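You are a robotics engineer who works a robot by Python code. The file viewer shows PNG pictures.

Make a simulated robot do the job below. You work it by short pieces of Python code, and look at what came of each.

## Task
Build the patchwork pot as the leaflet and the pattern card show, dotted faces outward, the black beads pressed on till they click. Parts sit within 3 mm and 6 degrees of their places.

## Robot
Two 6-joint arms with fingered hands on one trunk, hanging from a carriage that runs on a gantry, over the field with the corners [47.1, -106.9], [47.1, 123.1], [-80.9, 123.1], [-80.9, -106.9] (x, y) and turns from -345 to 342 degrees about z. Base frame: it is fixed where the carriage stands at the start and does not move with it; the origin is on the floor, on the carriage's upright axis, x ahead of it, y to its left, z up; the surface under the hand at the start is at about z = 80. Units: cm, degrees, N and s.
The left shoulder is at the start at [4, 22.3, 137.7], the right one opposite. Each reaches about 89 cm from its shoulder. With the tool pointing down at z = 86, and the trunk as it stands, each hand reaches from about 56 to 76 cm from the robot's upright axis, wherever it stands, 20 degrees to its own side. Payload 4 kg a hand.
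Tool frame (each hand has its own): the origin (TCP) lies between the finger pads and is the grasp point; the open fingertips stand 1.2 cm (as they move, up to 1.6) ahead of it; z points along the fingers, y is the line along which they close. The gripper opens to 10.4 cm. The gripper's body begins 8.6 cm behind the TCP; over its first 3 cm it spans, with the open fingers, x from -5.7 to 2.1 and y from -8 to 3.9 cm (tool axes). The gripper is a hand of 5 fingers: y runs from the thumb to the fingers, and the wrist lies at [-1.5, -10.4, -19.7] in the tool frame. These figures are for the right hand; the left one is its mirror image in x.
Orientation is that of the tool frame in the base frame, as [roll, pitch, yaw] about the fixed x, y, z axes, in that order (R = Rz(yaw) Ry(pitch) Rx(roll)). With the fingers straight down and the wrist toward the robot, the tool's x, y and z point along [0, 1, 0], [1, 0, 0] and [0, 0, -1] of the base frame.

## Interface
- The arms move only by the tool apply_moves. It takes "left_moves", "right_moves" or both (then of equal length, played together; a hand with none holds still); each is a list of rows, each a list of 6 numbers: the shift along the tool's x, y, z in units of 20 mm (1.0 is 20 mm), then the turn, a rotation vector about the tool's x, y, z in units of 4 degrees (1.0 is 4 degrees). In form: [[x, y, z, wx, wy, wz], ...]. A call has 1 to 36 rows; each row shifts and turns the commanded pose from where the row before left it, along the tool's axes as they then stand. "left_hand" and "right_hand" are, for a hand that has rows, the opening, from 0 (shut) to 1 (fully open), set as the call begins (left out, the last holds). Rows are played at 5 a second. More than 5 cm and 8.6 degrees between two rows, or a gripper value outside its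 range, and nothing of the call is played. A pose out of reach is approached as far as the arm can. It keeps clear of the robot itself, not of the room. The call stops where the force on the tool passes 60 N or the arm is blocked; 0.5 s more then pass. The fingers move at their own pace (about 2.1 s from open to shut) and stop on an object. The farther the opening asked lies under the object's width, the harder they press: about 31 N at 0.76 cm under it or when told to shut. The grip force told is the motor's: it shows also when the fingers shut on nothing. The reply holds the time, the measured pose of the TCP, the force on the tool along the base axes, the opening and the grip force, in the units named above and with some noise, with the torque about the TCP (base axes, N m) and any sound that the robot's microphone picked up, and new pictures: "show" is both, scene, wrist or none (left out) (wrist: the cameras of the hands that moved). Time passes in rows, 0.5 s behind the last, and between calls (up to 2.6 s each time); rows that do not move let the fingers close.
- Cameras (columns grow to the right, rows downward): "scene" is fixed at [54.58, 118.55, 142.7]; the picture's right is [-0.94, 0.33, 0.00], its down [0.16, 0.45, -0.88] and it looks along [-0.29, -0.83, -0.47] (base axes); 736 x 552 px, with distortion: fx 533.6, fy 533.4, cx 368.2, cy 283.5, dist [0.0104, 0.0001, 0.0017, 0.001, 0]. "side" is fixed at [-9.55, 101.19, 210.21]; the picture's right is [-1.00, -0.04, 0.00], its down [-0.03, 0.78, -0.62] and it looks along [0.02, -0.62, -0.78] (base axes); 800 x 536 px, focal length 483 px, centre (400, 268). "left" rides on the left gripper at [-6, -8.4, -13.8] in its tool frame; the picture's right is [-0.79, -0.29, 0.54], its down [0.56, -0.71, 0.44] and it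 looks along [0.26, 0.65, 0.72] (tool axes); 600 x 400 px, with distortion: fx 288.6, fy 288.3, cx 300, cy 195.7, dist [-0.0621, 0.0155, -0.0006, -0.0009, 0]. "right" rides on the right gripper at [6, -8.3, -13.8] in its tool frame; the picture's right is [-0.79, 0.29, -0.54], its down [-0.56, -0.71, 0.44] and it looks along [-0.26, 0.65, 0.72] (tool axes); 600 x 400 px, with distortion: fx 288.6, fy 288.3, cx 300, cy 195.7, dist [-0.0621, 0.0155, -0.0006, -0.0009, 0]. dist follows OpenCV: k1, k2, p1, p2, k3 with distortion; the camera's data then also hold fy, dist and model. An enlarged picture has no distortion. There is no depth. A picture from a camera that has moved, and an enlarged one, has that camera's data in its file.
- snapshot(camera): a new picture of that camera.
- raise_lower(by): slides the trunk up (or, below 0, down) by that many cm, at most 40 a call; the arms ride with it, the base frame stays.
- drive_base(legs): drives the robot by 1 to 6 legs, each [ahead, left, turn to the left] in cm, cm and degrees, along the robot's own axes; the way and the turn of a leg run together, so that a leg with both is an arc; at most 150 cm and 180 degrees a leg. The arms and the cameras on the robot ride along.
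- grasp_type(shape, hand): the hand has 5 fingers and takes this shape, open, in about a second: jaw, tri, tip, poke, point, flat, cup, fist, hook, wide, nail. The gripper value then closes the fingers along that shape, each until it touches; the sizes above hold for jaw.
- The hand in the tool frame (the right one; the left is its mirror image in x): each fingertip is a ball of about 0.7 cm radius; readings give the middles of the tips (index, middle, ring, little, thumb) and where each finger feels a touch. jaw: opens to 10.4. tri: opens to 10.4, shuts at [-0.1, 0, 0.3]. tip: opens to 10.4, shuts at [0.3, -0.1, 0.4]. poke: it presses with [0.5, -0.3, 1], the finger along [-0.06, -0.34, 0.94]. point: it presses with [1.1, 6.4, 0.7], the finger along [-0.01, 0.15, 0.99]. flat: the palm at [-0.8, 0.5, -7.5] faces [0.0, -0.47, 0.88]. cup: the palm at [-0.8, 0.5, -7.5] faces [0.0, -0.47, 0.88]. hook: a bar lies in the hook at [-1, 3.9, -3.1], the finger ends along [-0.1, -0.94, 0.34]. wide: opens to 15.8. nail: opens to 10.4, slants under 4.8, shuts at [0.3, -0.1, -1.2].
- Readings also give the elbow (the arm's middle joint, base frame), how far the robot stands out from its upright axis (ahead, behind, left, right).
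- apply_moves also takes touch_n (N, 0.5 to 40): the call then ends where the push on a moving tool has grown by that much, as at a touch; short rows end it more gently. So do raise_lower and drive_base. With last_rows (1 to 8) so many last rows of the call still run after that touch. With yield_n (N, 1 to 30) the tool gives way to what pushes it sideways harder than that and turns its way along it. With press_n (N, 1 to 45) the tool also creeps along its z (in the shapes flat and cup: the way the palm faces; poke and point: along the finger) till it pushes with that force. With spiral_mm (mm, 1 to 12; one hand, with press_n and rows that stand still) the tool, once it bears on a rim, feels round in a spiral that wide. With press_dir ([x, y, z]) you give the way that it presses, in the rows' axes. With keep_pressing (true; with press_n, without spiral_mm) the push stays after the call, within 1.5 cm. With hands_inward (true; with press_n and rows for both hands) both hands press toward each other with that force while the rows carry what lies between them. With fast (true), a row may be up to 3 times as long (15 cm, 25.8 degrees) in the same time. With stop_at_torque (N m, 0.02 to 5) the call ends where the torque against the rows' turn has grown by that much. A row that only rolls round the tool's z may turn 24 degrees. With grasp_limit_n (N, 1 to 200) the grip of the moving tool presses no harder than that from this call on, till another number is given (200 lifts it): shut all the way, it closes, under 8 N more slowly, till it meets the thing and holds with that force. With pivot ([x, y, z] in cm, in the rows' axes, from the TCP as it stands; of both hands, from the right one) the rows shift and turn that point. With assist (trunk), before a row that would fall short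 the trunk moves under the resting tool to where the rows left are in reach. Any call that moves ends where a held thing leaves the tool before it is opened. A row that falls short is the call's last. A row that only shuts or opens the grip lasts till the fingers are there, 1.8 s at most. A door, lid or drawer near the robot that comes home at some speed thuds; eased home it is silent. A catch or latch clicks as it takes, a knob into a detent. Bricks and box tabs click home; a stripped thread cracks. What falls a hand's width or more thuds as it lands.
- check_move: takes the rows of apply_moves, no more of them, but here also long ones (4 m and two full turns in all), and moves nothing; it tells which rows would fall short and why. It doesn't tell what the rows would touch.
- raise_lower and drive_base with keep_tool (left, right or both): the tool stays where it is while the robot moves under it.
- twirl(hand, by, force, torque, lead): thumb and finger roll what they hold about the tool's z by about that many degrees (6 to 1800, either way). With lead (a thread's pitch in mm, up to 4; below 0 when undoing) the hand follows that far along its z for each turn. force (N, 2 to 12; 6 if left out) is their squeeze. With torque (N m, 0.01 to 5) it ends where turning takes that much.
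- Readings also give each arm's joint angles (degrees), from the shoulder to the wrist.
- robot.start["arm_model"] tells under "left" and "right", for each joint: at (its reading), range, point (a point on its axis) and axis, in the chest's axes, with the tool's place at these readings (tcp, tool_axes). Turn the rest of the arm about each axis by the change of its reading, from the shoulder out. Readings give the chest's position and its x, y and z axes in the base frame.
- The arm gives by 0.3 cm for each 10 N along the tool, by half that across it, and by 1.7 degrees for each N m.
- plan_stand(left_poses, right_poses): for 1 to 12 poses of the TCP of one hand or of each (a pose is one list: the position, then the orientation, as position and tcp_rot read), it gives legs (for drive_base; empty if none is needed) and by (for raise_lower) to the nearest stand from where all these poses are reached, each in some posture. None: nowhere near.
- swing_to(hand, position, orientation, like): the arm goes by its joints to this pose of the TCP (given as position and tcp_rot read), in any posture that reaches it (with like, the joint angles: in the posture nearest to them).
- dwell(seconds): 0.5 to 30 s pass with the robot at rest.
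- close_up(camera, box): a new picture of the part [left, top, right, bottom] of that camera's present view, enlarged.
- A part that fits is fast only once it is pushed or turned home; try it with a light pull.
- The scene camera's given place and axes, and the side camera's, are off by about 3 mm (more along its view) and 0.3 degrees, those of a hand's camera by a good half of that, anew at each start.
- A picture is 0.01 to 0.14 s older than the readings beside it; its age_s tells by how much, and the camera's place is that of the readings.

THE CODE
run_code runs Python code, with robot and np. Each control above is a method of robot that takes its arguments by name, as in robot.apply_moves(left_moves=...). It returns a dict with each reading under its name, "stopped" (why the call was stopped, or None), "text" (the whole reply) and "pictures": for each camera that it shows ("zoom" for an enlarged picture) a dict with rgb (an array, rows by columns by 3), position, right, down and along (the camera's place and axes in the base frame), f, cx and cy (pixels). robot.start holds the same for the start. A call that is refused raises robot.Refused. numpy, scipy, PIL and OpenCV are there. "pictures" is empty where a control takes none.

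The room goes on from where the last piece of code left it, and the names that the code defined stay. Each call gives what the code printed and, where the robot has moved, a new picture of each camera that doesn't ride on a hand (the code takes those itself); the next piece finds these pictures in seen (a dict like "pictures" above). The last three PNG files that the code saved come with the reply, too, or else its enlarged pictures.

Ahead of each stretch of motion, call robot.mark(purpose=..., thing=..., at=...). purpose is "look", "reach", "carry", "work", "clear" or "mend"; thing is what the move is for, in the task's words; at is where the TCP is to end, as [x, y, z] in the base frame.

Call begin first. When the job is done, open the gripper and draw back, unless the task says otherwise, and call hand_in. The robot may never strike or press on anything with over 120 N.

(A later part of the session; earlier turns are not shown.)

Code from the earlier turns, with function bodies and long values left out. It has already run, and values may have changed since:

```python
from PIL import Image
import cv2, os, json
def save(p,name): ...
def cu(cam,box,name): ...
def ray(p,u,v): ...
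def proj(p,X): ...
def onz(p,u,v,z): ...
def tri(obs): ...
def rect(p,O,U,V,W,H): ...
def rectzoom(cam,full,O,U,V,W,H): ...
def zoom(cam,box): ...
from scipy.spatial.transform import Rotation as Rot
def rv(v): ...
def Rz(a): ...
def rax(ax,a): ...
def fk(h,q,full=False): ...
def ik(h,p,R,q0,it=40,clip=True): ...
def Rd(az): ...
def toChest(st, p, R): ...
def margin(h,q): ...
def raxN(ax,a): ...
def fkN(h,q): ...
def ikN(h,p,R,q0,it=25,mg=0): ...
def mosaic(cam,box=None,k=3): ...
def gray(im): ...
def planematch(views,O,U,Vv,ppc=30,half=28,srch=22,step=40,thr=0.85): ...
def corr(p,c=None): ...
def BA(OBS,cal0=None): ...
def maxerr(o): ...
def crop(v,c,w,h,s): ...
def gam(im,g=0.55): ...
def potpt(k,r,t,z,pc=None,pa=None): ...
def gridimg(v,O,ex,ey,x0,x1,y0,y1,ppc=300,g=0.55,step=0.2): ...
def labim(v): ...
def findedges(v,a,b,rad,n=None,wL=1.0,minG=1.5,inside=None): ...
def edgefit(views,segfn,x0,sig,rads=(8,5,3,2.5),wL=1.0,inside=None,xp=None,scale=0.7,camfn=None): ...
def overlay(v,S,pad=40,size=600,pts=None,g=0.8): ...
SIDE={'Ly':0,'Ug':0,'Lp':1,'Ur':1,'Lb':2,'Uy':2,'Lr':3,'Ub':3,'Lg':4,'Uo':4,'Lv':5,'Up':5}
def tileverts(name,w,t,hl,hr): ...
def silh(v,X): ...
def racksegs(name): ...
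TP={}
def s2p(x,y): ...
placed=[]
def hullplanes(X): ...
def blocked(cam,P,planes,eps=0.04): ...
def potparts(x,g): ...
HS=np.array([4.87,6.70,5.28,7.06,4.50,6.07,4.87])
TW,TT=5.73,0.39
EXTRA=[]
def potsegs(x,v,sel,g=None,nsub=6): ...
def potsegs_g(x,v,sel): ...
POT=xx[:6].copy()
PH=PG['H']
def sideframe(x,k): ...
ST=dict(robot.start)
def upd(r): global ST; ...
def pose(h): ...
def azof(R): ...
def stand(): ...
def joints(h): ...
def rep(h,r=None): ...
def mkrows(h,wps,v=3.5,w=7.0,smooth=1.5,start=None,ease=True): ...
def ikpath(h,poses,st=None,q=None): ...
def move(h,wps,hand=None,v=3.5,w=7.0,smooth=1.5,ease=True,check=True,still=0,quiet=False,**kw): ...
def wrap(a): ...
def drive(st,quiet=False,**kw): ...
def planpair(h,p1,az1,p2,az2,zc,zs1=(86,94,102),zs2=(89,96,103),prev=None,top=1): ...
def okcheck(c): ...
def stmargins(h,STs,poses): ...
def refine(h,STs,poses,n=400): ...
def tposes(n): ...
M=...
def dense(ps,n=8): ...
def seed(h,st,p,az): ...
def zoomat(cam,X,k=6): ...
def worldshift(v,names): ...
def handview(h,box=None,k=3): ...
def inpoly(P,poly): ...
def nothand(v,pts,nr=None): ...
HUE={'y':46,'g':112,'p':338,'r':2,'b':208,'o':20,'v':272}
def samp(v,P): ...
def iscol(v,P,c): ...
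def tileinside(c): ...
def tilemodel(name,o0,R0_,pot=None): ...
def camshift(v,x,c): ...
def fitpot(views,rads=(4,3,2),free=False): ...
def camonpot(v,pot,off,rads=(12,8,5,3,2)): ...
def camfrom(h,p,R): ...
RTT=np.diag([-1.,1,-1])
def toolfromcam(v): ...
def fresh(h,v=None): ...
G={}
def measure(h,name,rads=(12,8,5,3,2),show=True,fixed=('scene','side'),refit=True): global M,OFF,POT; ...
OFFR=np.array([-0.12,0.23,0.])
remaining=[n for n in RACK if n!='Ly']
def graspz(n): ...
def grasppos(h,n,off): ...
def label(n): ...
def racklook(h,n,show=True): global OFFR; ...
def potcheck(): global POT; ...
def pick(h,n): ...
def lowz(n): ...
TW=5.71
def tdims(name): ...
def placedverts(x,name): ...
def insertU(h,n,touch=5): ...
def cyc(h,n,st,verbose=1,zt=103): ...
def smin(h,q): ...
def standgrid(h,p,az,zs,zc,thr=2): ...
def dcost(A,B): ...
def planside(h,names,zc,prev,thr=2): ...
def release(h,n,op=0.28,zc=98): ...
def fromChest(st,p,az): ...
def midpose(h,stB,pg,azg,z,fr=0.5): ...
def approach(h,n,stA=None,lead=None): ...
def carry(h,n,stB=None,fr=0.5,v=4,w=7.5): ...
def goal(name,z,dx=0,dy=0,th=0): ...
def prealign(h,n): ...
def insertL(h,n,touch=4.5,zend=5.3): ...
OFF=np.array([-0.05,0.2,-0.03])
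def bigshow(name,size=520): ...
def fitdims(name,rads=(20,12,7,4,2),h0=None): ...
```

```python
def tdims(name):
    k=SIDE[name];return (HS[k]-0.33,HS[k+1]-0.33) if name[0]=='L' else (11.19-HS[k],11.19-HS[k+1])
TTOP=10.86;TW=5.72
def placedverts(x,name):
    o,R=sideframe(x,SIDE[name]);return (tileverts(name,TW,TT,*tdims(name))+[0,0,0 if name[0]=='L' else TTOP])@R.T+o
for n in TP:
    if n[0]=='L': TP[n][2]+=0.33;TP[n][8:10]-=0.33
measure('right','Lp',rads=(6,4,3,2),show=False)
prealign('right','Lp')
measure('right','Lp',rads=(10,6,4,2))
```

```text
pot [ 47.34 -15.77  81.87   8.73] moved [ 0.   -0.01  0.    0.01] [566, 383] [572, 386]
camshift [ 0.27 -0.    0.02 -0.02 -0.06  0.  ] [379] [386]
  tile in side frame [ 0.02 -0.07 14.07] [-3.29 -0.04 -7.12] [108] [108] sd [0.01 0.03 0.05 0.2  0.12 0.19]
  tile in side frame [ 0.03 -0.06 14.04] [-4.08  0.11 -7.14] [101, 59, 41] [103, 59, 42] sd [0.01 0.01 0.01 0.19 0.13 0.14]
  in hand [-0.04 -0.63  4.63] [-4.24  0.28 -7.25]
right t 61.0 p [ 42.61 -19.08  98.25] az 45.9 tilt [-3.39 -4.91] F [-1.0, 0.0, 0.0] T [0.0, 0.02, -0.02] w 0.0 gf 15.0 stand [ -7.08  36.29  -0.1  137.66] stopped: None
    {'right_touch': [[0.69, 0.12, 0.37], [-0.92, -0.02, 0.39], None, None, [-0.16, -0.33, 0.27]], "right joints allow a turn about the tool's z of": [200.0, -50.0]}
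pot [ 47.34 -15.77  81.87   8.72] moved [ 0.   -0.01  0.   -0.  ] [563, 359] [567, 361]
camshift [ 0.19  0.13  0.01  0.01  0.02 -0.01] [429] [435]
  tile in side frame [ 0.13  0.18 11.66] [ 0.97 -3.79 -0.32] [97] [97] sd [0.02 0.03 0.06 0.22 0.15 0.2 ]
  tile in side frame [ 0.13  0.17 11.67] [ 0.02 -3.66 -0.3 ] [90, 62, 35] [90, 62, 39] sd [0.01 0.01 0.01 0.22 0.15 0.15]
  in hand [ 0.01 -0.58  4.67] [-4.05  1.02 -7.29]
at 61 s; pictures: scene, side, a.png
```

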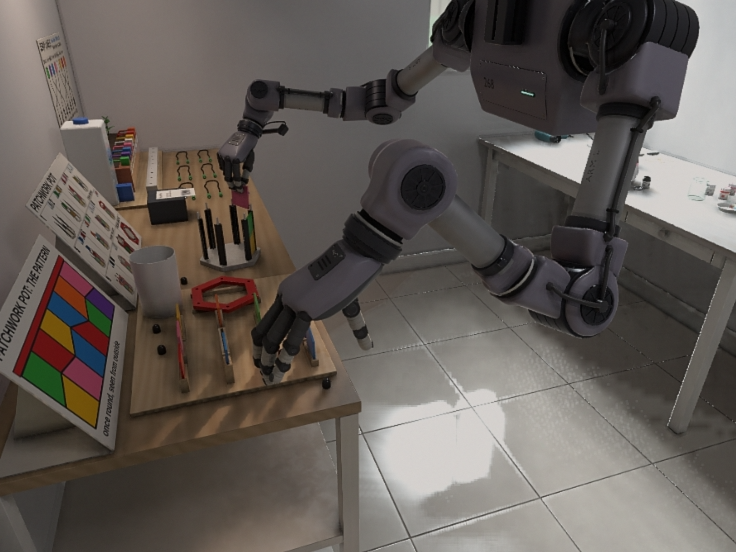

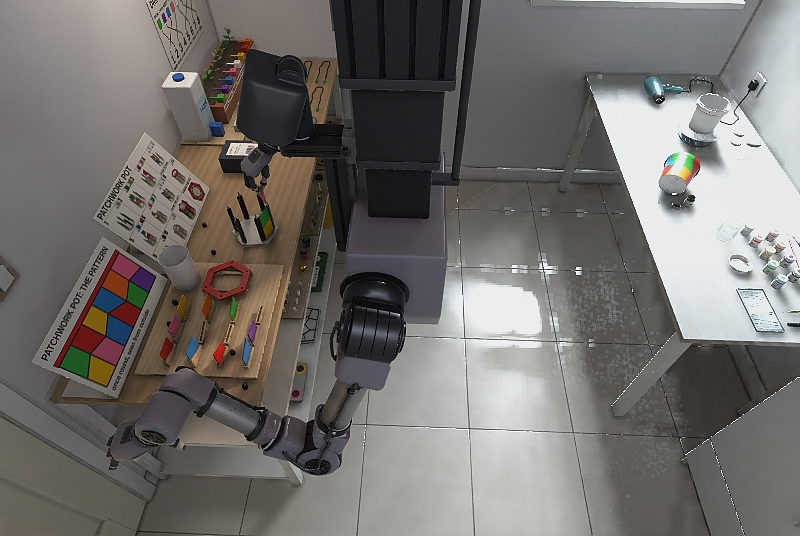

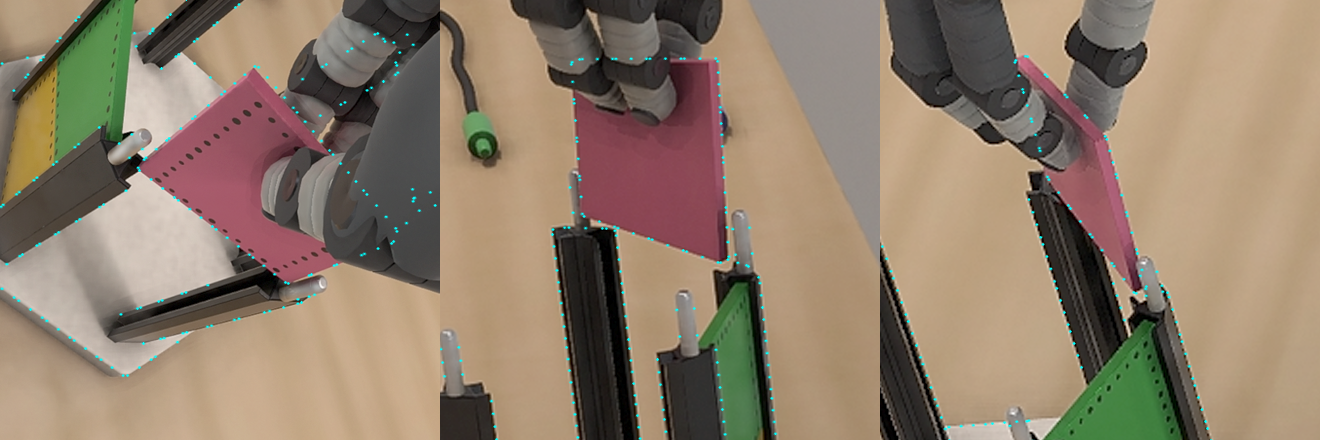

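```python
def insertL(h,n,touch=4.5,zend=5.3):
    s=-1 if h=='right' else 1
    W=[(M['rel'][2]-0.1,-s*.12,s*4.5,0.15),(11.1,-s*.12,s*4.5,0.25),(11.05,s*.08,s*4.5,0.12),(10.4,s*.08,0,0.25),(9.4,0,0,0.5),(zend,0,0,0.8)]
    return move(h,[(*goal(n,z,dx=dx,th=th),v) for z,dx,th,v in W],w=1.8,smooth=0.7,touch_n=touch)
insertL('right','Lp',zend=5.5)
measure('right','Lp',rads=(6,4,2))
```

```text
right t 65.0 p [ 42.7  -19.44  92.05] az 46.4 tilt [-4.2 -1.4] F [-0.1, -0.3, -0.4] T [0.0, 0.01, -0.01] w 0.0 gf 14.8 stand [ -7.08  36.3   -0.1  137.66] stopped: None
    {'right_touch': [[0.74, 0.16, 0.21], [-0.86, -0.2, 0.41], None, None, [0.12, -0.31, 0.26]], "right joints allow a turn about the tool's z of": [200.0, -20.0]}
pot [ 47.34 -15.77  81.87   8.71] moved [ 0.   -0.01  0.   -0.01] [528, 350] [538, 354]
camshift [ 0.29  0.21  0.02  0.02  0.06 -0.02] [412] [417]
  tile in side frame [0.07 0.04 5.51] [ 0.83 -0.15 -0.42] [28] [28] sd [0.3  0.14 0.26 1.45 2.64 1.5 ]
  tile in side frame [0.06 0.06 5.48] [ 0.74  0.08 -0.2 ] [27, 5, 7] [27, 5, 7] sd [0.29 0.05 0.09 0.54 1.37 0.77]
  in hand [ 0.02 -0.57  4.72] [-3.42  1.22 -7.76]
at 65 s; pictures: scene, side, a.png
```

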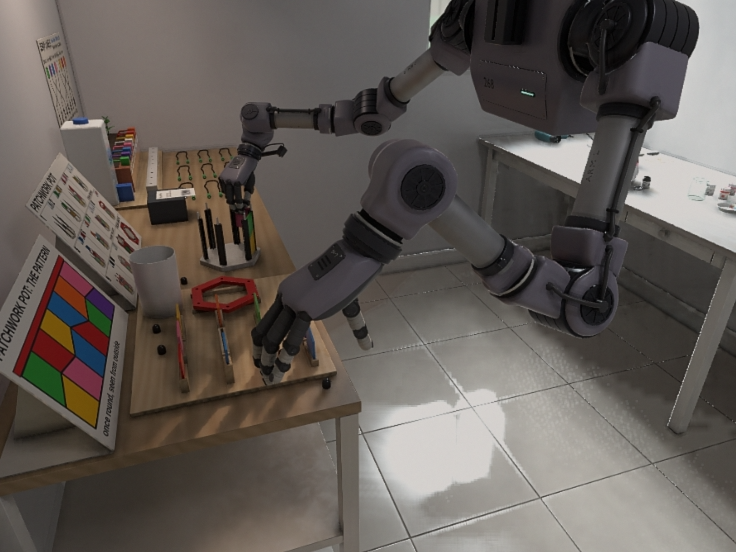

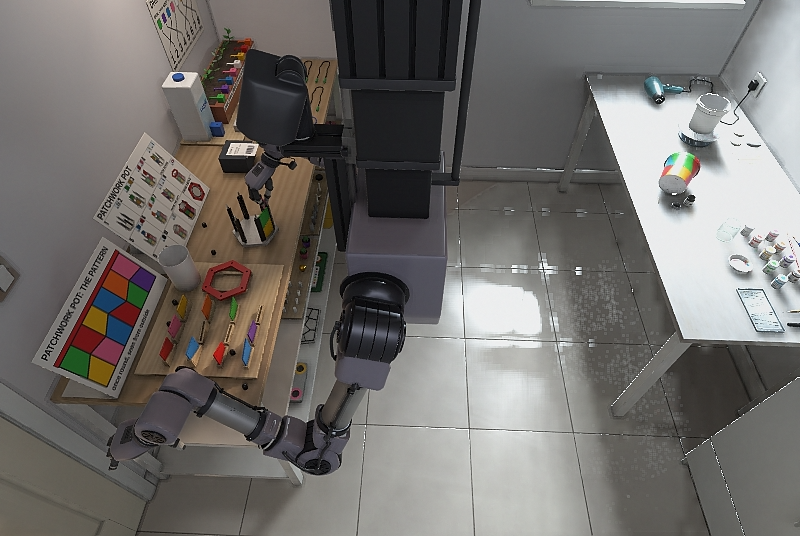

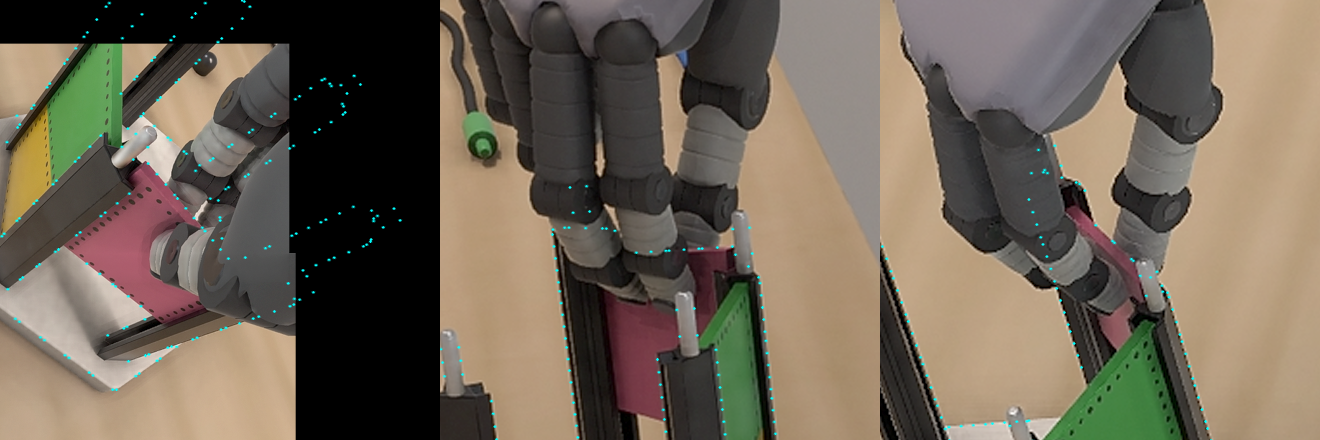

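```python
def leave(h,n,n2,stA,fr=0.5,op=0.28):
    p,R=pose(h);g=grasppos(h,n2,OFFR)
    (m,am),(mB,amB)=midpose(h,stA,g,0,99.5,fr);print('mid',m,am,'->',mB,amB)
    robot.mark(purpose='clear',thing=label(n),at=m.tolist())
    rows,_=mkrows(h,[(np.r_[p[:2],98],Rd(azof(R)),1.8),(m,Rd(am))],v=4,w=7.5,smooth=1.2)
    rows=[[0.]*6]*2+rows;c=robot.check_move(**{h+'_moves':rows});assert okcheck(c),c['text']
    r=upd(robot.apply_moves(**{h+'_moves':rows,h+'_hand':op}));rep(h,r);placed.append(n)
    assert ST['stopped'] is None
def look2(h,n):
    ims,fv=potcheck();im=racklook(h,n)
    Image.fromarray(np.hstack(ims+[im[:440]])).save('a.png')
OFFR=OFF.copy()
leave('right','Lp','Ur',[-6,37,25])
approach('right','Ur',[-6,37,25])
look2('right','Ur')
```

```text
mid [47.76 -6.46 99.5 ] 10.610281466611285 -> [61.8  21.55 99.5 ] 35.710281466611285
right t 69.1 p [47.78 -6.17 99.47] az 10.4 tilt [0. 0.] F [0.5, 0.7, 0.3] T [0.04, 0.01, -0.03] w 3.09 gf 0.1 stand [ -7.1   36.29  -0.1  137.66] stopped: None
    {"right joints allow a turn about the tool's z of": [140.0, -100.0]}
drive -> [ -6.01  37.2   25.   137.64] aim [-6 37 25] [-5.89, 37.08, 25.0] None 71.1
right t 73.4 p [60.88 35.46 90.47] az 0.1 tilt [-0.   0.2] F [0.7, 0.4, -0.2] T [0.0, -0.01, -0.02] w 3.09 gf 0.0 stand [ -6.01  37.19  25.   137.64] stopped: None
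    {"right joints allow a turn about the tool's z of": [90.0, -110.0]}
pot [ 47.36 -15.79  81.87   8.73] moved [ 0.02 -0.02  0.    0.01] [60, 384] [85, 391]
rack offset [-0.12 -0.39  0.12 -0.01 -0.03  0.06] [69] [73] sd [0.03 0.03 0.05]
at 73 s; pictures: scene, side, a.png
```

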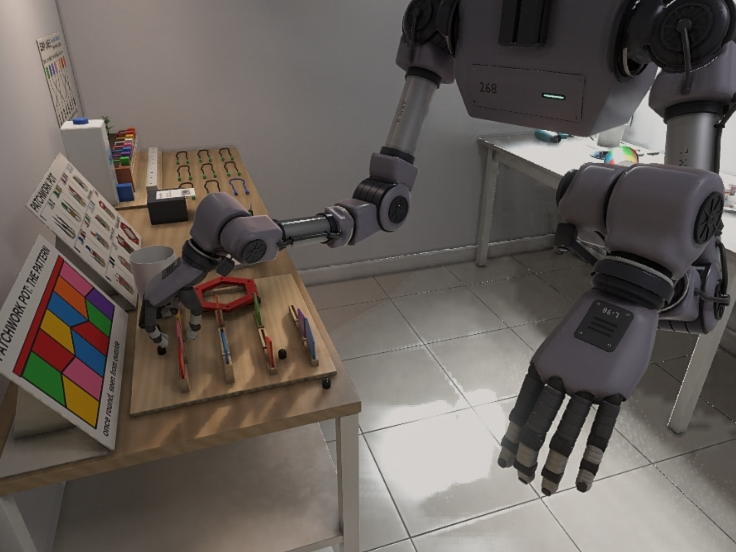

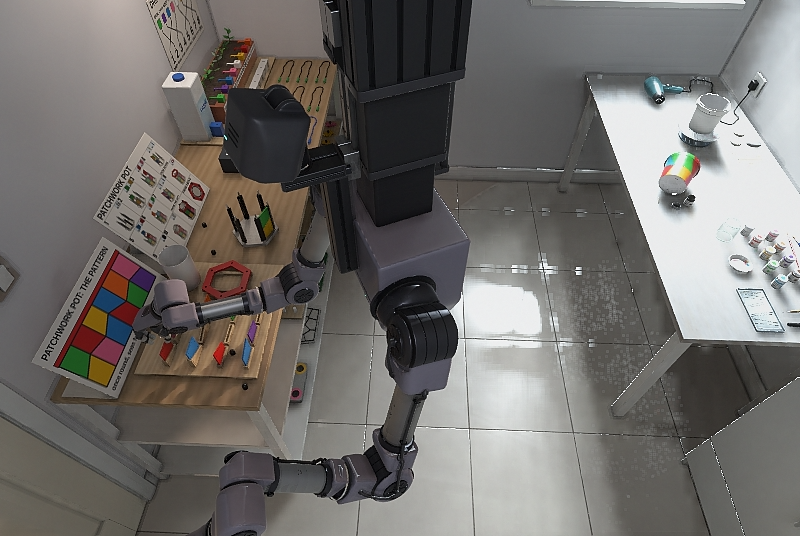

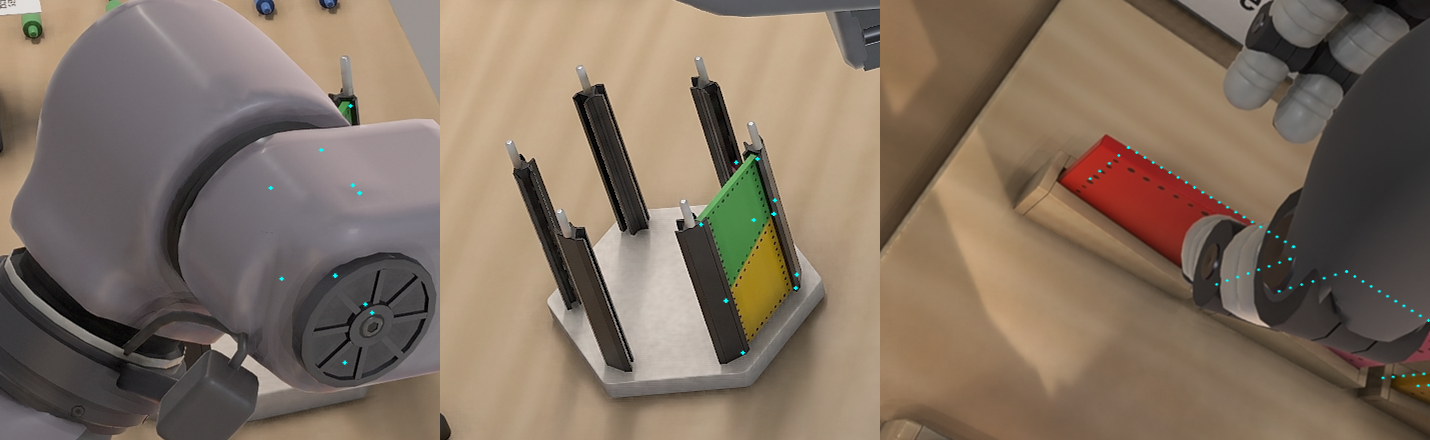

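```python
def colmask(v,c):
    hsv=cv2.cvtColor(v['rgb'].astype(np.float32)/255,cv2.COLOR_RGB2HSV)
    m=(np.abs(wrap(hsv[...,0]-HUE[c]))<{'y':12,'g':35,'p':15,'r':10,'b':25,'o':10,'v':22}[c])&(hsv[...,1]>{'y':.58,'o':.66,'r':.55,'p':.25}.get(c,.3))&(hsv[...,2]>0.12)
    m=cv2.morphologyEx(m.astype(np.uint8),cv2.MORPH_OPEN,np.ones((3,3),np.uint8))
    return cv2.morphologyEx(m,cv2.MORPH_CLOSE,cv2.getStructuringElement(cv2.MORPH_ELLIPSE,(13,13)))>0
def maskview(v,cols):
    q={k:x for k,x in v.items() if k!='_lab'};im=np.full(v['rgb'].shape,90,np.uint8)
    for c in cols: im[colmask(v,c)]=cv2.cvtColor(np.array([[[HUE[c],.9,.9]]],np.float32),cv2.COLOR_HSV2RGB)[0,0]*255
    im[v['rgb'].max(2)==0]=0;q['rgb']=im;return q
def drawsegs(c_,S,im):
    for a,b in proj(c_,S.reshape(-1,3)).reshape(-1,2,2):
        if np.abs([a,b]).max()>5e3: continue
        for t in np.linspace(0,1,max(2,int(min(np.linalg.norm(b-a),900)/9))): cv2.circle(im,tuple(np.round((a+t*(b-a))*16).astype(int).tolist()),12,(0,255,255),-1,cv2.LINE_AA,4)
    return im
def racklook(h,n,show=True):
    global OFFR
    hv=mosaic(h,[100,100,420,400] if h=='right' else [180,100,500,400],2.2);p,R=fresh(h,hv);v=corr(hv)
    names=[m for m in remaining if np.linalg.norm(TP[m][:2]-TP[n][:2])<18]
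    def f(x,vv,sel):
        out=[];sels=[]
        for i,m in enumerate(names):
            S,s=racksegs(m)(TP[m],vv,None if sel is None else sel[i]);out.append(S);sels.append(s)
        c=TP[n][:3]+[0,0,4 if n[0]=='L' else 0]
        return (np.vstack(out)-c)@rv(np.radians(x[3:])).T+c+x[:3],sels
    x0=np.r_[OFFR[:2],0,0,0,0];sig=[.5,.5,.07,.15,.15,.3]
    x,inf=edgefit([maskview(v,{m[1] for m in names})],f,x0,sig,rads=(35,20,10,5),inside=nothand,xp=np.zeros(6))
    x,inf=edgefit([v],f,x,sig,rads=(4,3,2),wL=.5,inside=nothand,xp=np.zeros(6))
    print('rack offset',x,inf['inl'],inf['n'],'sd',inf['sd'][:3]);OFFR=x[:3]
    c_=crop(v,proj(v,TP[n][:3]+[0,0,3 if n[0]=='L' else -3])[0],500,400,1.1)
    return drawsegs(c_,f(x,v,None)[0],c_['rgb'].copy())
def potcheck():
    global POT
    EXTRA[:]=[]
    fv=[corr(zoomat(c,POT[:3]+[0,0,6],5.5 if c=='scene' else 6)) for c in('scene','side')]
    px,inf=fitpot(fv,rads=(8,5,3,2));print('pot',px[:4],'moved',px[:4]-POT[:4],inf['inl'],inf['n'])
    if min(inf['inl'])>250: POT=px.copy();POT[4:]=0
    ims=[]
    for v in fv:
        c_=crop(v,proj(v,POT[:3]+[0,0,6])[0],440,440,1);ims.append(gam(c_['rgb'],.7).copy())
    return ims,fv
POT[:4]=[47.34,-15.77,81.87,8.72]
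im=racklook('right','Ur');Image.fromarray(im).save('a.png')
```

```text
rack offset [-0.   -0.59 -0.09 -0.06  0.   -0.01] [85] [88] sd [0.01 0.02 0.02]
at 73 s; pictures: a.png
```

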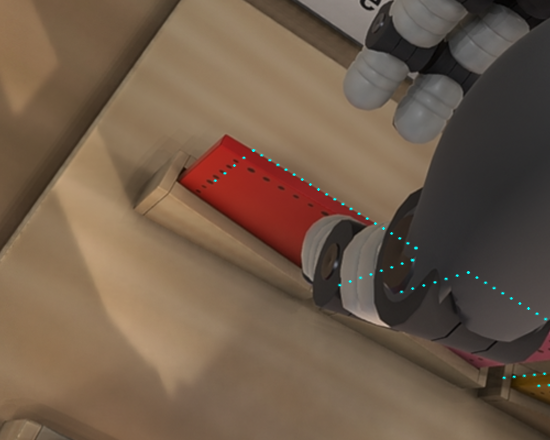

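```python
def racklook(h,n,show=True):
    global OFFR
    hv=mosaic(h,[100,100,420,400] if h=='right' else [180,100,500,400],2.2);p,R=fresh(h,hv);v=corr(hv)
    names=[m for m in remaining if np.linalg.norm(TP[m][:2]-TP[n][:2])<18]
    def f(x,vv,sel):
        out=[];sels=[]
        for i,m in enumerate(names):
            S,s=racksegs(m)(TP[m],vv,None if sel is None else sel[i]);out.append(S);sels.append(s)
        c=TP[n][:3]+[0,0,4 if n[0]=='L' else 0]
        return (np.vstack(out)-c)@rv(np.radians(x[3:])).T+c+x[:3],sels
    sig=[.5,.5,.07,.15,.15,.3];mv=maskview(v,{m[1] for m in names});res=[]
    for s in((0,0),(0,.4),(0,-.4),(.35,0),(-.35,0)):
        x,inf=edgefit([mv],f,np.r_[s,0,0,0,0],sig,rads=(16,9,4),inside=nothand,xp=np.zeros(6));res.append((inf['inl'][0],x))
    x=max(res,key=lambda a:a[0])[1]
    x,inf=edgefit([v],f,x,sig,rads=(3,2),wL=.5,inside=nothand,xp=np.zeros(6))
    print('rack offset',x,inf['inl'],inf['n'],'sd',inf['sd'][:3],[a[0] for a in res]);OFFR=x[:3]
    c_=crop(v,proj(v,TP[n][:3]+[0,0,3 if n[0]=='L' else -3])[0],500,400,1.1)
    return drawsegs(c_,f(x,v,None)[0],c_['rgb'].copy())
im=racklook('right','Ur');Image.fromarray(im).save('a.png')
```

```text
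rack offset [-0.    0.29 -0.1  -0.06 -0.01  0.03] [138] [139] sd [0.01 0.01 0.02] [105, 105, 81, 105, 66]
at 73 s; pictures: a.png
```

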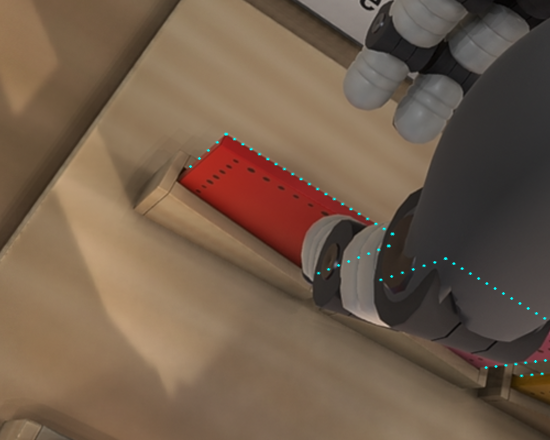

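```python
def measure(h,name,coarse=False,show=True,fixed=('scene','side'),rads=(7,4,3,2)):
    global POT,OFF,M
    box=[150,130,350,400] if h=='right' else [250,130,450,400]
    hv=mosaic(h,box,3);p,R=fresh(h,hv);hv=corr(hv)
    os_,Rs=sideframe(POT,SIDE[name])
    fv=[corr(zoomat(c,(POT[:3]+os_)/2+[0,0,10.5],4.6 if c=='scene' else 6)) for c in fixed]
    o0=p-OFF+R@G['o'];Rt0=R@G['R']
    EXTRA[:]=[hullplanes(tileverts(name,TW+.3,TT+.3,*tdims(name))@Rt0.T+o0)]
    px,inf=fitpot(fv,rads=(6,4,3,2));print('pot moved',px[:4]-POT[:4],inf['inl'],inf['n'])
    if min(inf['inl'])>200 and(np.abs((px-POT)[:2]).max()>0.03 or abs(px[3]-POT[3])>0.15): POT=px.copy();POT[4:]=0
    cand=[camonpot(hv,POT,o_,rads=(16,10,6,3,2)) for o_ in ([OFF,OFF+[.3,0,0],OFF-[.3,0,0],OFF+[0,.3,0],OFF-[0,.3,0]] if coarse else [OFF])]
    hc,cx,inf=max(cand,key=lambda c:c[2]['inl'][0]);print('camshift',cx,inf['inl'],inf['n'])
    o0=o0+OFF+cx[:3];OFF=-cx[:3]
    f,posef,vt=tilemodel(name,o0,Rt0,POT);os_,Rs=sideframe(POT,SIDE[name]);x0=np.zeros(6);sig=[.3,.3,.3,4,3,5]
    if coarse: x0,inf=edgefit([maskview(hc,[name[1]])],f,x0,sig,rads=(30,18,10,5),inside=tileinside(name[1]))
    for vs in ([hc],[hc]+fv):
        x,inf=edgefit(vs,f,x0,sig,rads=rads,wL=.5,inside=tileinside(name[1]),xp=np.zeros(6));x0=x
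        o,Rt=posef(x);print('  tile in side frame',Rs.T@(o-os_),np.degrees(Rot.from_matrix(Rs.T@Rt).as_rotvec()),inf['inl'],inf['n'],'sd',inf['sd'])
    pt=p-OFF;G['o']=R.T@(o-pt);G['R']=R.T@Rt
    print('  in hand',G['o'],np.degrees(Rot.from_matrix(RTT.T@G['R']).as_rotvec()))
    M=dict(hc=hc,fv=fv,o=o,R=Rt,rel=Rs.T@(o-os_),rot=np.degrees(Rot.from_matrix(Rs.T@Rt).as_rotvec()),inl=inf['inl'])
    if show:
        ims=[];cen=(os_+[0,0,PH]+o+Rt@[0,0,2.5 if name[0]=='L' else -2.5])/2
        for v in [hc]+fv:
            w=v['f']*14/np.linalg.norm(v['position']-cen);c_=crop(v,proj(v,cen)[0],w,w,400/w)
            ims.append(drawsegs(c_,np.vstack([f(x,v,None)[0],potsegs(POT,v,None)[0]]),cv2.resize(gam(c_['rgb'],.75),(400,400))))
        Image.fromarray(np.hstack(ims)).save('a.png')
def pick(h,n):
    g=grasppos(h,n,OFFR)
    robot.mark(purpose='reach',thing=label(n),at=g.tolist())
    move(h,[(g,Rd(0))],v=1.5,quiet=True)
    r=upd(robot.apply_moves(**{h+'_moves':[[0.]*6],h+'_hand':0},grasp_limit_n=15));rep(h,r)
    p,R=pose(h);G['o']=R.T@(TP[n][:3]+OFFR-p);G['o'][1]=-0.45;G['R']=RTT.copy()
    t=r.get(h+'_touch');assert t and t[4] and (t[0] or t[1])
    remaining.remove(n)
OFF=np.array([-0.15,0,0])
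pick('right','Ur')
carry('right','Ur',[-7,36,0])
measure('right','Ur',coarse=True)
```

```text
right t 76.4 p [61.3  35.86 86.69] az -0.0 tilt [ 0.1 -0.3] F [0.5, 0.9, -0.1] T [0.03, 0.02, 0.0] w 0.0 gf 15.1 stand [ -6.01  37.19  25.   137.64] stopped: None
    {'left_mean force': [0.14, 0.11, -0.14], 'right_mean force': [0.14, 0.0, 0.05], 'right_touch': [[0.59, 0.06, 0.45], [-0.99, -0.08, 0.3], None, None, [0.06, -0.36, 0.31]], "right joints allow a turn about the tool's z of": [80.0, -100.0]}
mid [ 61.94  22.08 103.06] 31.8597382015426 -> [ 48.2   -6.41 103.06] 6.859738201542601
drive -> [ -7.02  35.89   0.2  137.69] aim [-7 36  0] [-7.31, 35.86, 0.2] None 80.7
right t 83.0 p [ 42.81 -19.38 100.55] az 38.5 tilt [0.1 0.1] F [0.5, -0.3, -0.6] T [0.01, -0.02, 0.02] w 0.0 gf 14.9 stand [ -7.02  35.87   0.2  137.69] stopped: None
    {'right_touch': [[0.62, 0.12, 0.36], [-0.95, 0.03, 0.26], None, None, [-0.09, -0.4, 0.33]], "right joints allow a turn about the tool's z of": [170.0, -50.0]}
pot moved [ 0.   -0.01  0.    0.01] [509, 391] [515, 396]
camshift [ 0.29  0.07 -0.11 -0.04 -0.01  0.03] [394] [400]
  tile in side frame [ 0.06  0.13 19.63] [-5.45 -0.29 -1.51] [99] [99] sd [0.02 0.04 0.07 0.25 0.18 0.2 ]
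  tile in side frame [ 0.08  0.19 19.55] [-5.71 -0.45 -1.65] [98, 50, 47] [98, 51, 50] sd [0.01 0.01 0.01 0.14 0.15 0.15]
  in hand [-0.18 -0.19 -0.91] [-5.57 -0.7  -1.47]
at 83 s; pictures: scene, side, a.png
```

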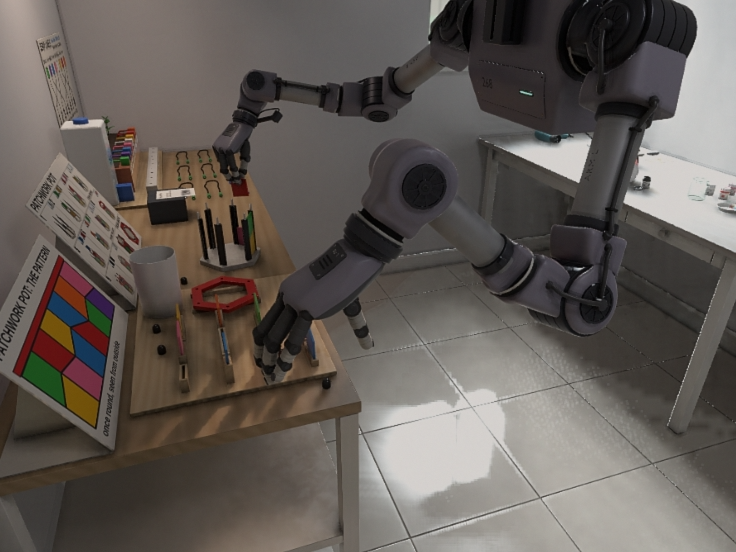

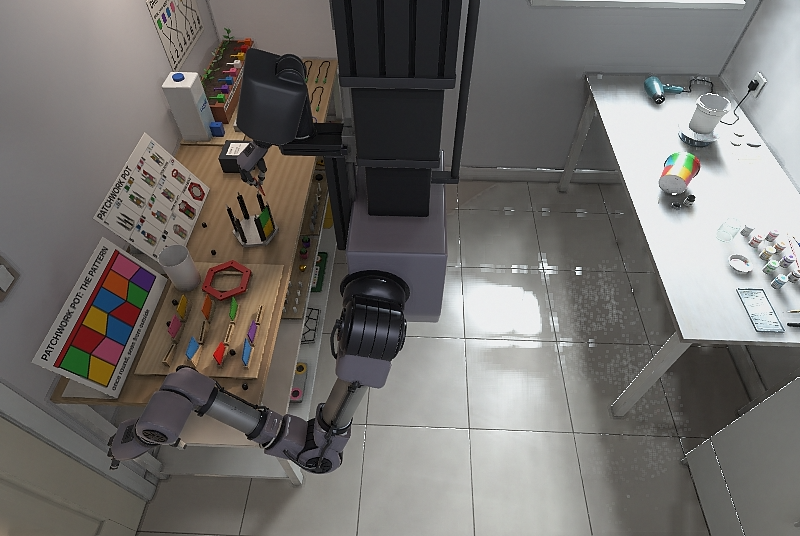

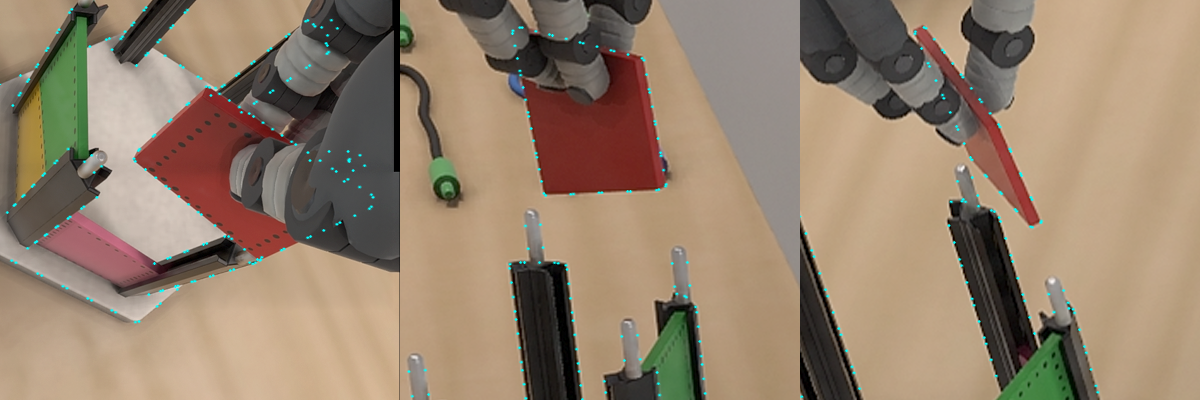

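```python
def insertU(h,n,touch=4.5):
    hl,hr=tdims(n);s=-1 if hl>hr else 1;z1=PH+max(hl,hr);z2=PH+min(hl,hr)
    W=[(M['rel'][2]-0.1,-s*0.1,0.15),(z1-0.35,-s*0.1,0.3),(z2+0.25,s*0.08,0.22),(z2-0.5,s*0.08,0.3),(z2-1.5,0,0.5),(TTOP+0.7,0,0.8),(TTOP+0.05,0,0.35)]
    return move(h,[(*goal(n,z,dx=dx),v) for z,dx,v in W],w=2,smooth=0.8,touch_n=touch)
def finish(h,n):
    prealign(h,n);assert ST['stopped'] is None
    measure(h,n,rads=(10,6,4,2),show=False)
    assert abs(M['rel'][0])<0.3 and abs(M['rel'][1])<0.3 and abs(M['rot'][0])<2 and abs(M['rot'][2])<2 and M['inl'][0]>60
    if n[0]=='U':insertU(h,n)
    else:insertL(h,n,zend=5.4)
    measure(h,n,rads=(5,3,2))
finish('right','Ur')
```

```text
right t 85.1 p [ 42.63 -19.27  98.5 ] az 40.0 tilt [-5.5  0.3] F [-0.2, 0.4, 0.5] T [0.0, 0.0, 0.02] w 0.0 gf 14.7 stand [ -7.01  35.88   0.2  137.69] stopped: None
    {'right_touch': [[0.59, 0.06, 0.44], [-1.04, 0.1, 0.24], None, None, [-0.06, -0.38, 0.36]], "right joints allow a turn about the tool's z of": [180.0, -40.0]}
pot moved [ 0.   -0.01  0.    0.01] [507, 379] [512, 384]
camshift [ 0.27  0.1  -0.01 -0.1  -0.07 -0.01] [415] [423]
  tile in side frame [ 0.   -0.12 17.54] [ 0.05 -0.19 -0.46] [97] [97] sd [0.01 0.05 0.06 0.25 0.18 0.21]
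  tile in side frame [ 0.02 -0.05 17.45] [-0.22 -0.34 -0.58] [97, 50, 38] [97, 51, 38] sd [0.01 0.01 0.01 0.16 0.16 0.18]
  in hand [-0.16 -0.23 -0.88] [-5.79 -0.78 -1.96]
right t 89.3 p [ 42.65 -19.04  92.  ] az 40.9 tilt [-5.9  0.5] F [-1.2, -1.8, 0.4] T [0.01, -0.02, -0.03] w 0.0 gf 15.2 stand [ -7.05  35.86   0.2  137.69] stopped: None
    {'right_touch': [[0.6, 0.04, 0.37], [-0.91, -0.08, 0.31], None, None, [0.02, -0.38, 0.35]], "right joints allow a turn about the tool's z of": [200.0, -20.0]}
pot moved [ 0.   -0.01  0.   -0.01] [471, 363] [482, 369]
camshift [ 0.3  -0.02  0.12 -0.05  0.01 -0.08] [462] [465]
  tile in side frame [-0.11  0.07 11.16] [-0.23  0.33  0.61] [23] [23] sd [0.3  0.19 0.23 1.13 2.74 1.75]
  tile in side frame [-0.11  0.07 11.17] [-0.33 -0.23  0.27] [24, 3, 4] [24, 3, 5] sd [0.3  0.04 0.06 0.83 2.1  1.29]
  in hand [-0.14 -0.24 -0.89] [-6.23 -0.89 -2.12]
at 89 s; pictures: scene, side, a.png
```

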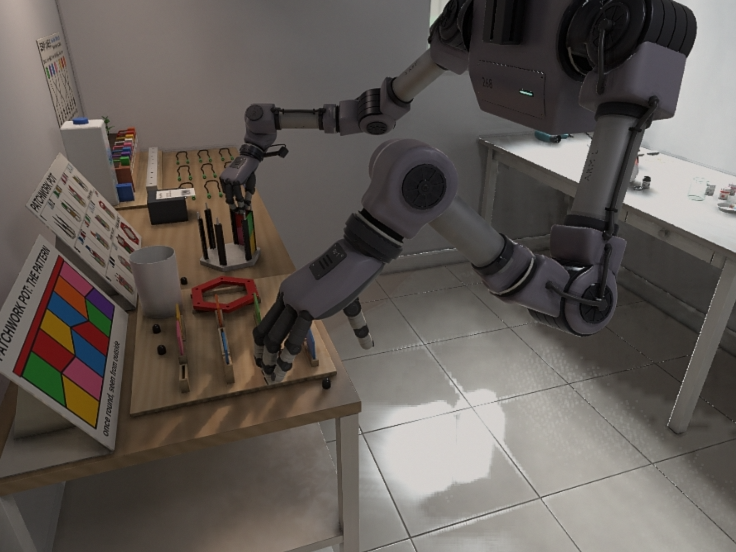

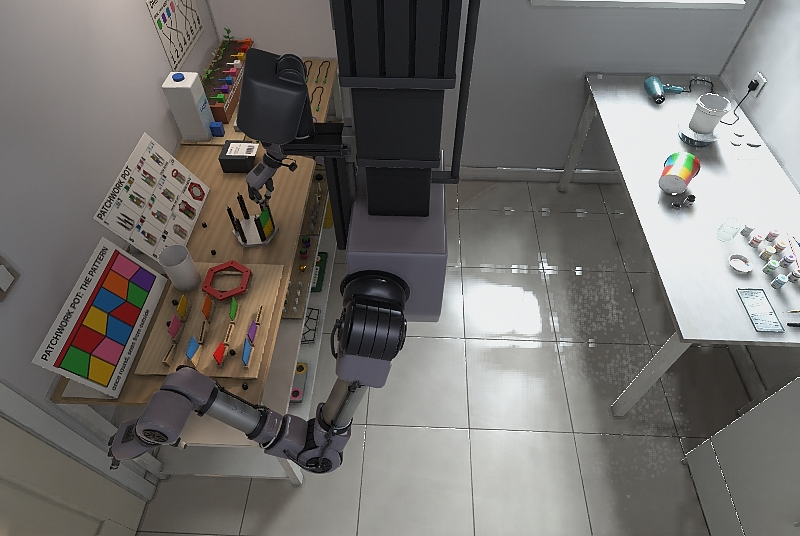

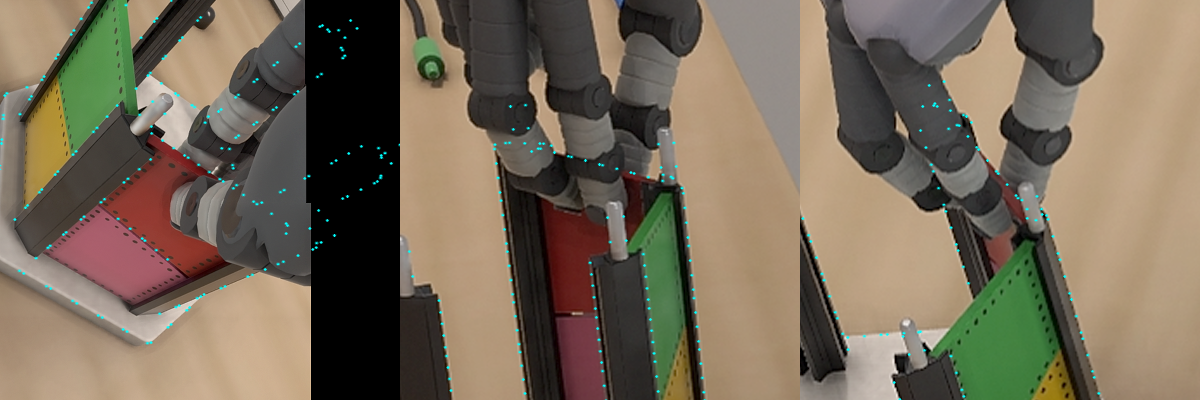

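```python
def sweep(st):
    s=stand();th=wrap(st[2]-s[2]);d=Rz(-s[2])[:2,:2]@(np.array(st[:2])-s[:2]);a=np.radians(th)
    Vm=lambda a:np.array([[np.sin(a),-(1-np.cos(a))],[1-np.cos(a),np.sin(a)]])/a if abs(a)>1e-6 else np.eye(2)
    d=np.linalg.solve(Vm(a),d);out={}
    for h in('left','right'):
        rel=toChest(s,*pose(h))[0];P=[]
        for t in np.linspace(0,1,21):
            xy=s[:2]+Rz(s[2])[:2,:2]@(Vm(a*t)@(d*t));P.append(fromChest([*xy,s[2]+th*t,s[3]],rel,0)[0])
        out[h]=np.array(P)
    return out,d,th
def drive(st,quiet=False,**kw):
    sw,d,th=sweep(st)
    for h,P in sw.items():
        assert P[:,0].max()<70,(h,P[:,0].max())
    r=upd(robot.drive_base(legs=[[float(d[0]),float(d[1]),float(th)]],**kw))
    if not quiet:print('drive ->',stand(),ST['stopped'],ST['time_s'])
    assert ST['stopped'] is None
    return r
OFFR=np.array([-.1,.1,0])
leave('right','Ur','Lb',[-17,1,65])
print(sweep([-17,1,65])[0]['right'][::4])
approach('right','Lb',[-17,1,65])
look2('right','Lb')
```

```text
mid [45.17 -8.94 99.5 ] -11.852343002172912 -> [45.77 29.17 99.5 ] 52.94765699782709
right t 94.0 p [45.37 -9.05 99.49] az -11.8 tilt [0.1 0.2] F [-0.5, -0.2, -0.8] T [-0.01, -0.03, 0.0] w 3.11 gf 0.1 stand [ -7.02  35.87   0.2  137.69] stopped: None
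    {"right joints allow a turn about the tool's z of": [100.0, -110.0]}
[[45.37 -9.05 99.49]
 [49.01 -1.84 99.49]
 [50.94  6.   99.49]
 [51.06 14.07 99.49]
 [49.37 21.96 99.49]
 [45.95 29.28 99.49]]
drive -> [-17.22   1.49  65.2  137.7 ] None 97.4
right t 100.0 p [37.75 35.69 90.32] az 0.1 tilt [-0.1 -0.1] F [0.2, -0.2, -0.1] T [0.03, -0.01, 0.03] w 3.11 gf 0.1 stand [-17.23   1.44  65.2  137.7 ] stopped: None
    {"right joints allow a turn about the tool's z of": [90.0, -180.0]}
pot [ 47.34 -15.77  81.87   8.71] moved [ 0.    0.    0.   -0.01] [574, 368] [585, 377]
rack offset [-0.06  0.3   0.03 -0.02 -0.14  0.01] [136] [141] sd [0.01 0.01 0.03] [128, 128, 128, 128, 128]
at 100 s; pictures: scene, side, a.png
```

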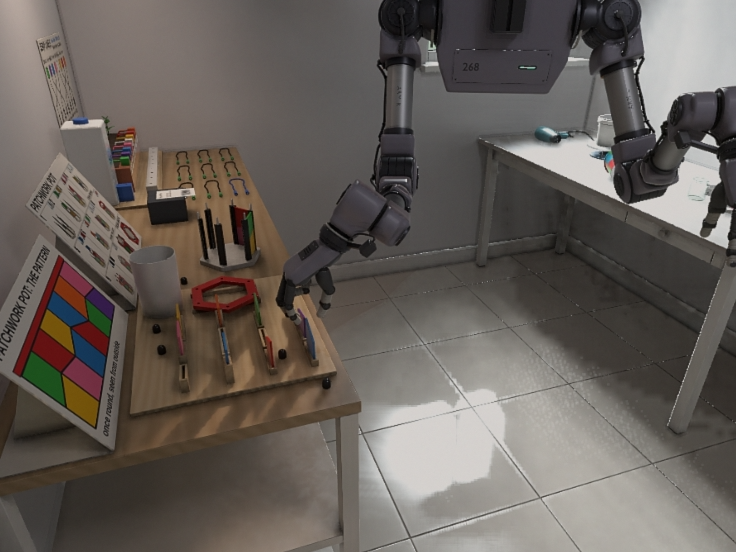

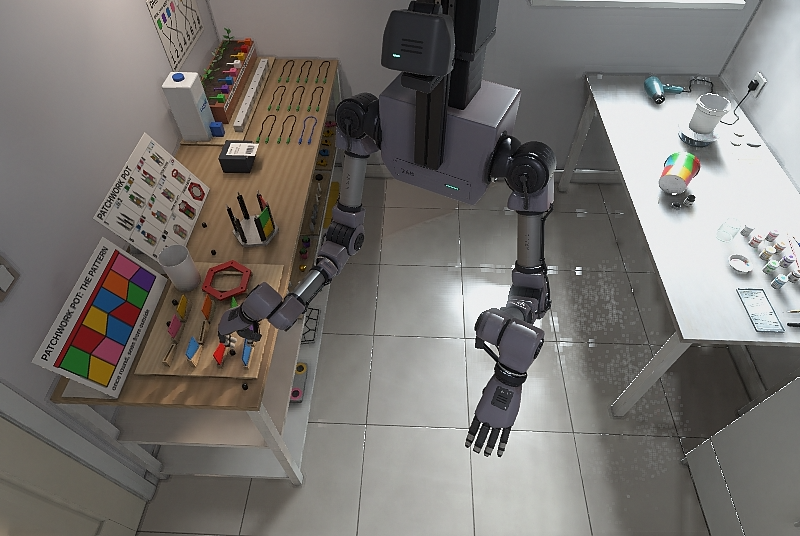

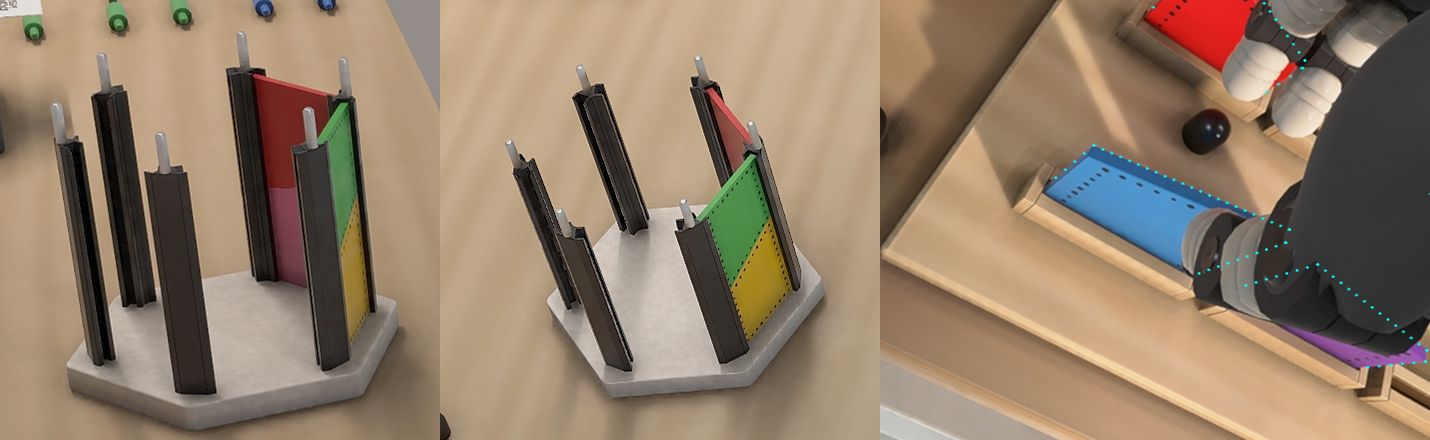

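```python
OFF=np.array([-0.15,0.05,0])
pick('right','Lb')
carry('right','Lb',[-16,0,30])
measure('right','Lb',coarse=True);print(joints('right'))
```

```text
right t 103.9 p [37.84 35.84 86.52] az 0.0 tilt [0.3 0.1] F [1.2, 1.1, -1.1] T [0.0, -0.01, 0.02] w 0.0 gf 15.2 stand [-17.22   1.44  65.2  137.7 ] stopped: None
    {'left_mean force': [0.07, 0.12, 0.08], 'right_mean force': [0.03, -0.02, 0.24], 'right_touch': [[0.62, -0.23, 0.38], [-0.98, -0.15, 0.36], None, None, [-0.08, -0.6, 0.25]], "right joints allow a turn about the tool's z of": [70.0, -160.0]}
mid [ 42.55  28.48 102.72] 66.95594266356518 -> [ 48.43 -12.35 102.72] 31.75594266356518
drive -> [-16.03   0.02  29.1  137.71] None 109.4
right t 112.5 p [ 48.01 -21.1  100.29] az 98.3 tilt [0. 0.] F [0.0, 0.6, 0.2] T [-0.04, 0.0, -0.01] w 0.0 gf 14.8 stand [-16.03  -0.02  29.1  137.71] stopped: None
    {'right_touch': [[0.62, -0.16, 0.35], [-1.04, -0.28, 0.29], None, None, [-0.12, -0.55, 0.32]], "right joints allow a turn about the tool's z of": [170.0, -20.0]}
pot moved [ 0.   -0.    0.    0.01] [482, 363] [496, 371]
camshift [ 0.09  0.35  0.08  0.04 -0.02  0.03] [364] [372]
  tile in side frame [-0.02 -0.07 13.83] [-5.61  0.5  -3.73] [105] [105] sd [0.02 0.02 0.06 0.18 0.2  0.19]
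  tile in side frame [-0.   -0.06 13.8 ] [-5.78  0.57 -3.73] [105, 69, 52] [105, 71, 52] sd [0.01 0.01 0.01 0.14 0.17 0.15]
  in hand [-0.04 -0.94  4.73] [-5.77  0.47 -3.48]
[ 16.6  52.7  83.9  86.8 -91.2 -69.9]
at 113 s; pictures: scene, side, a.png
```

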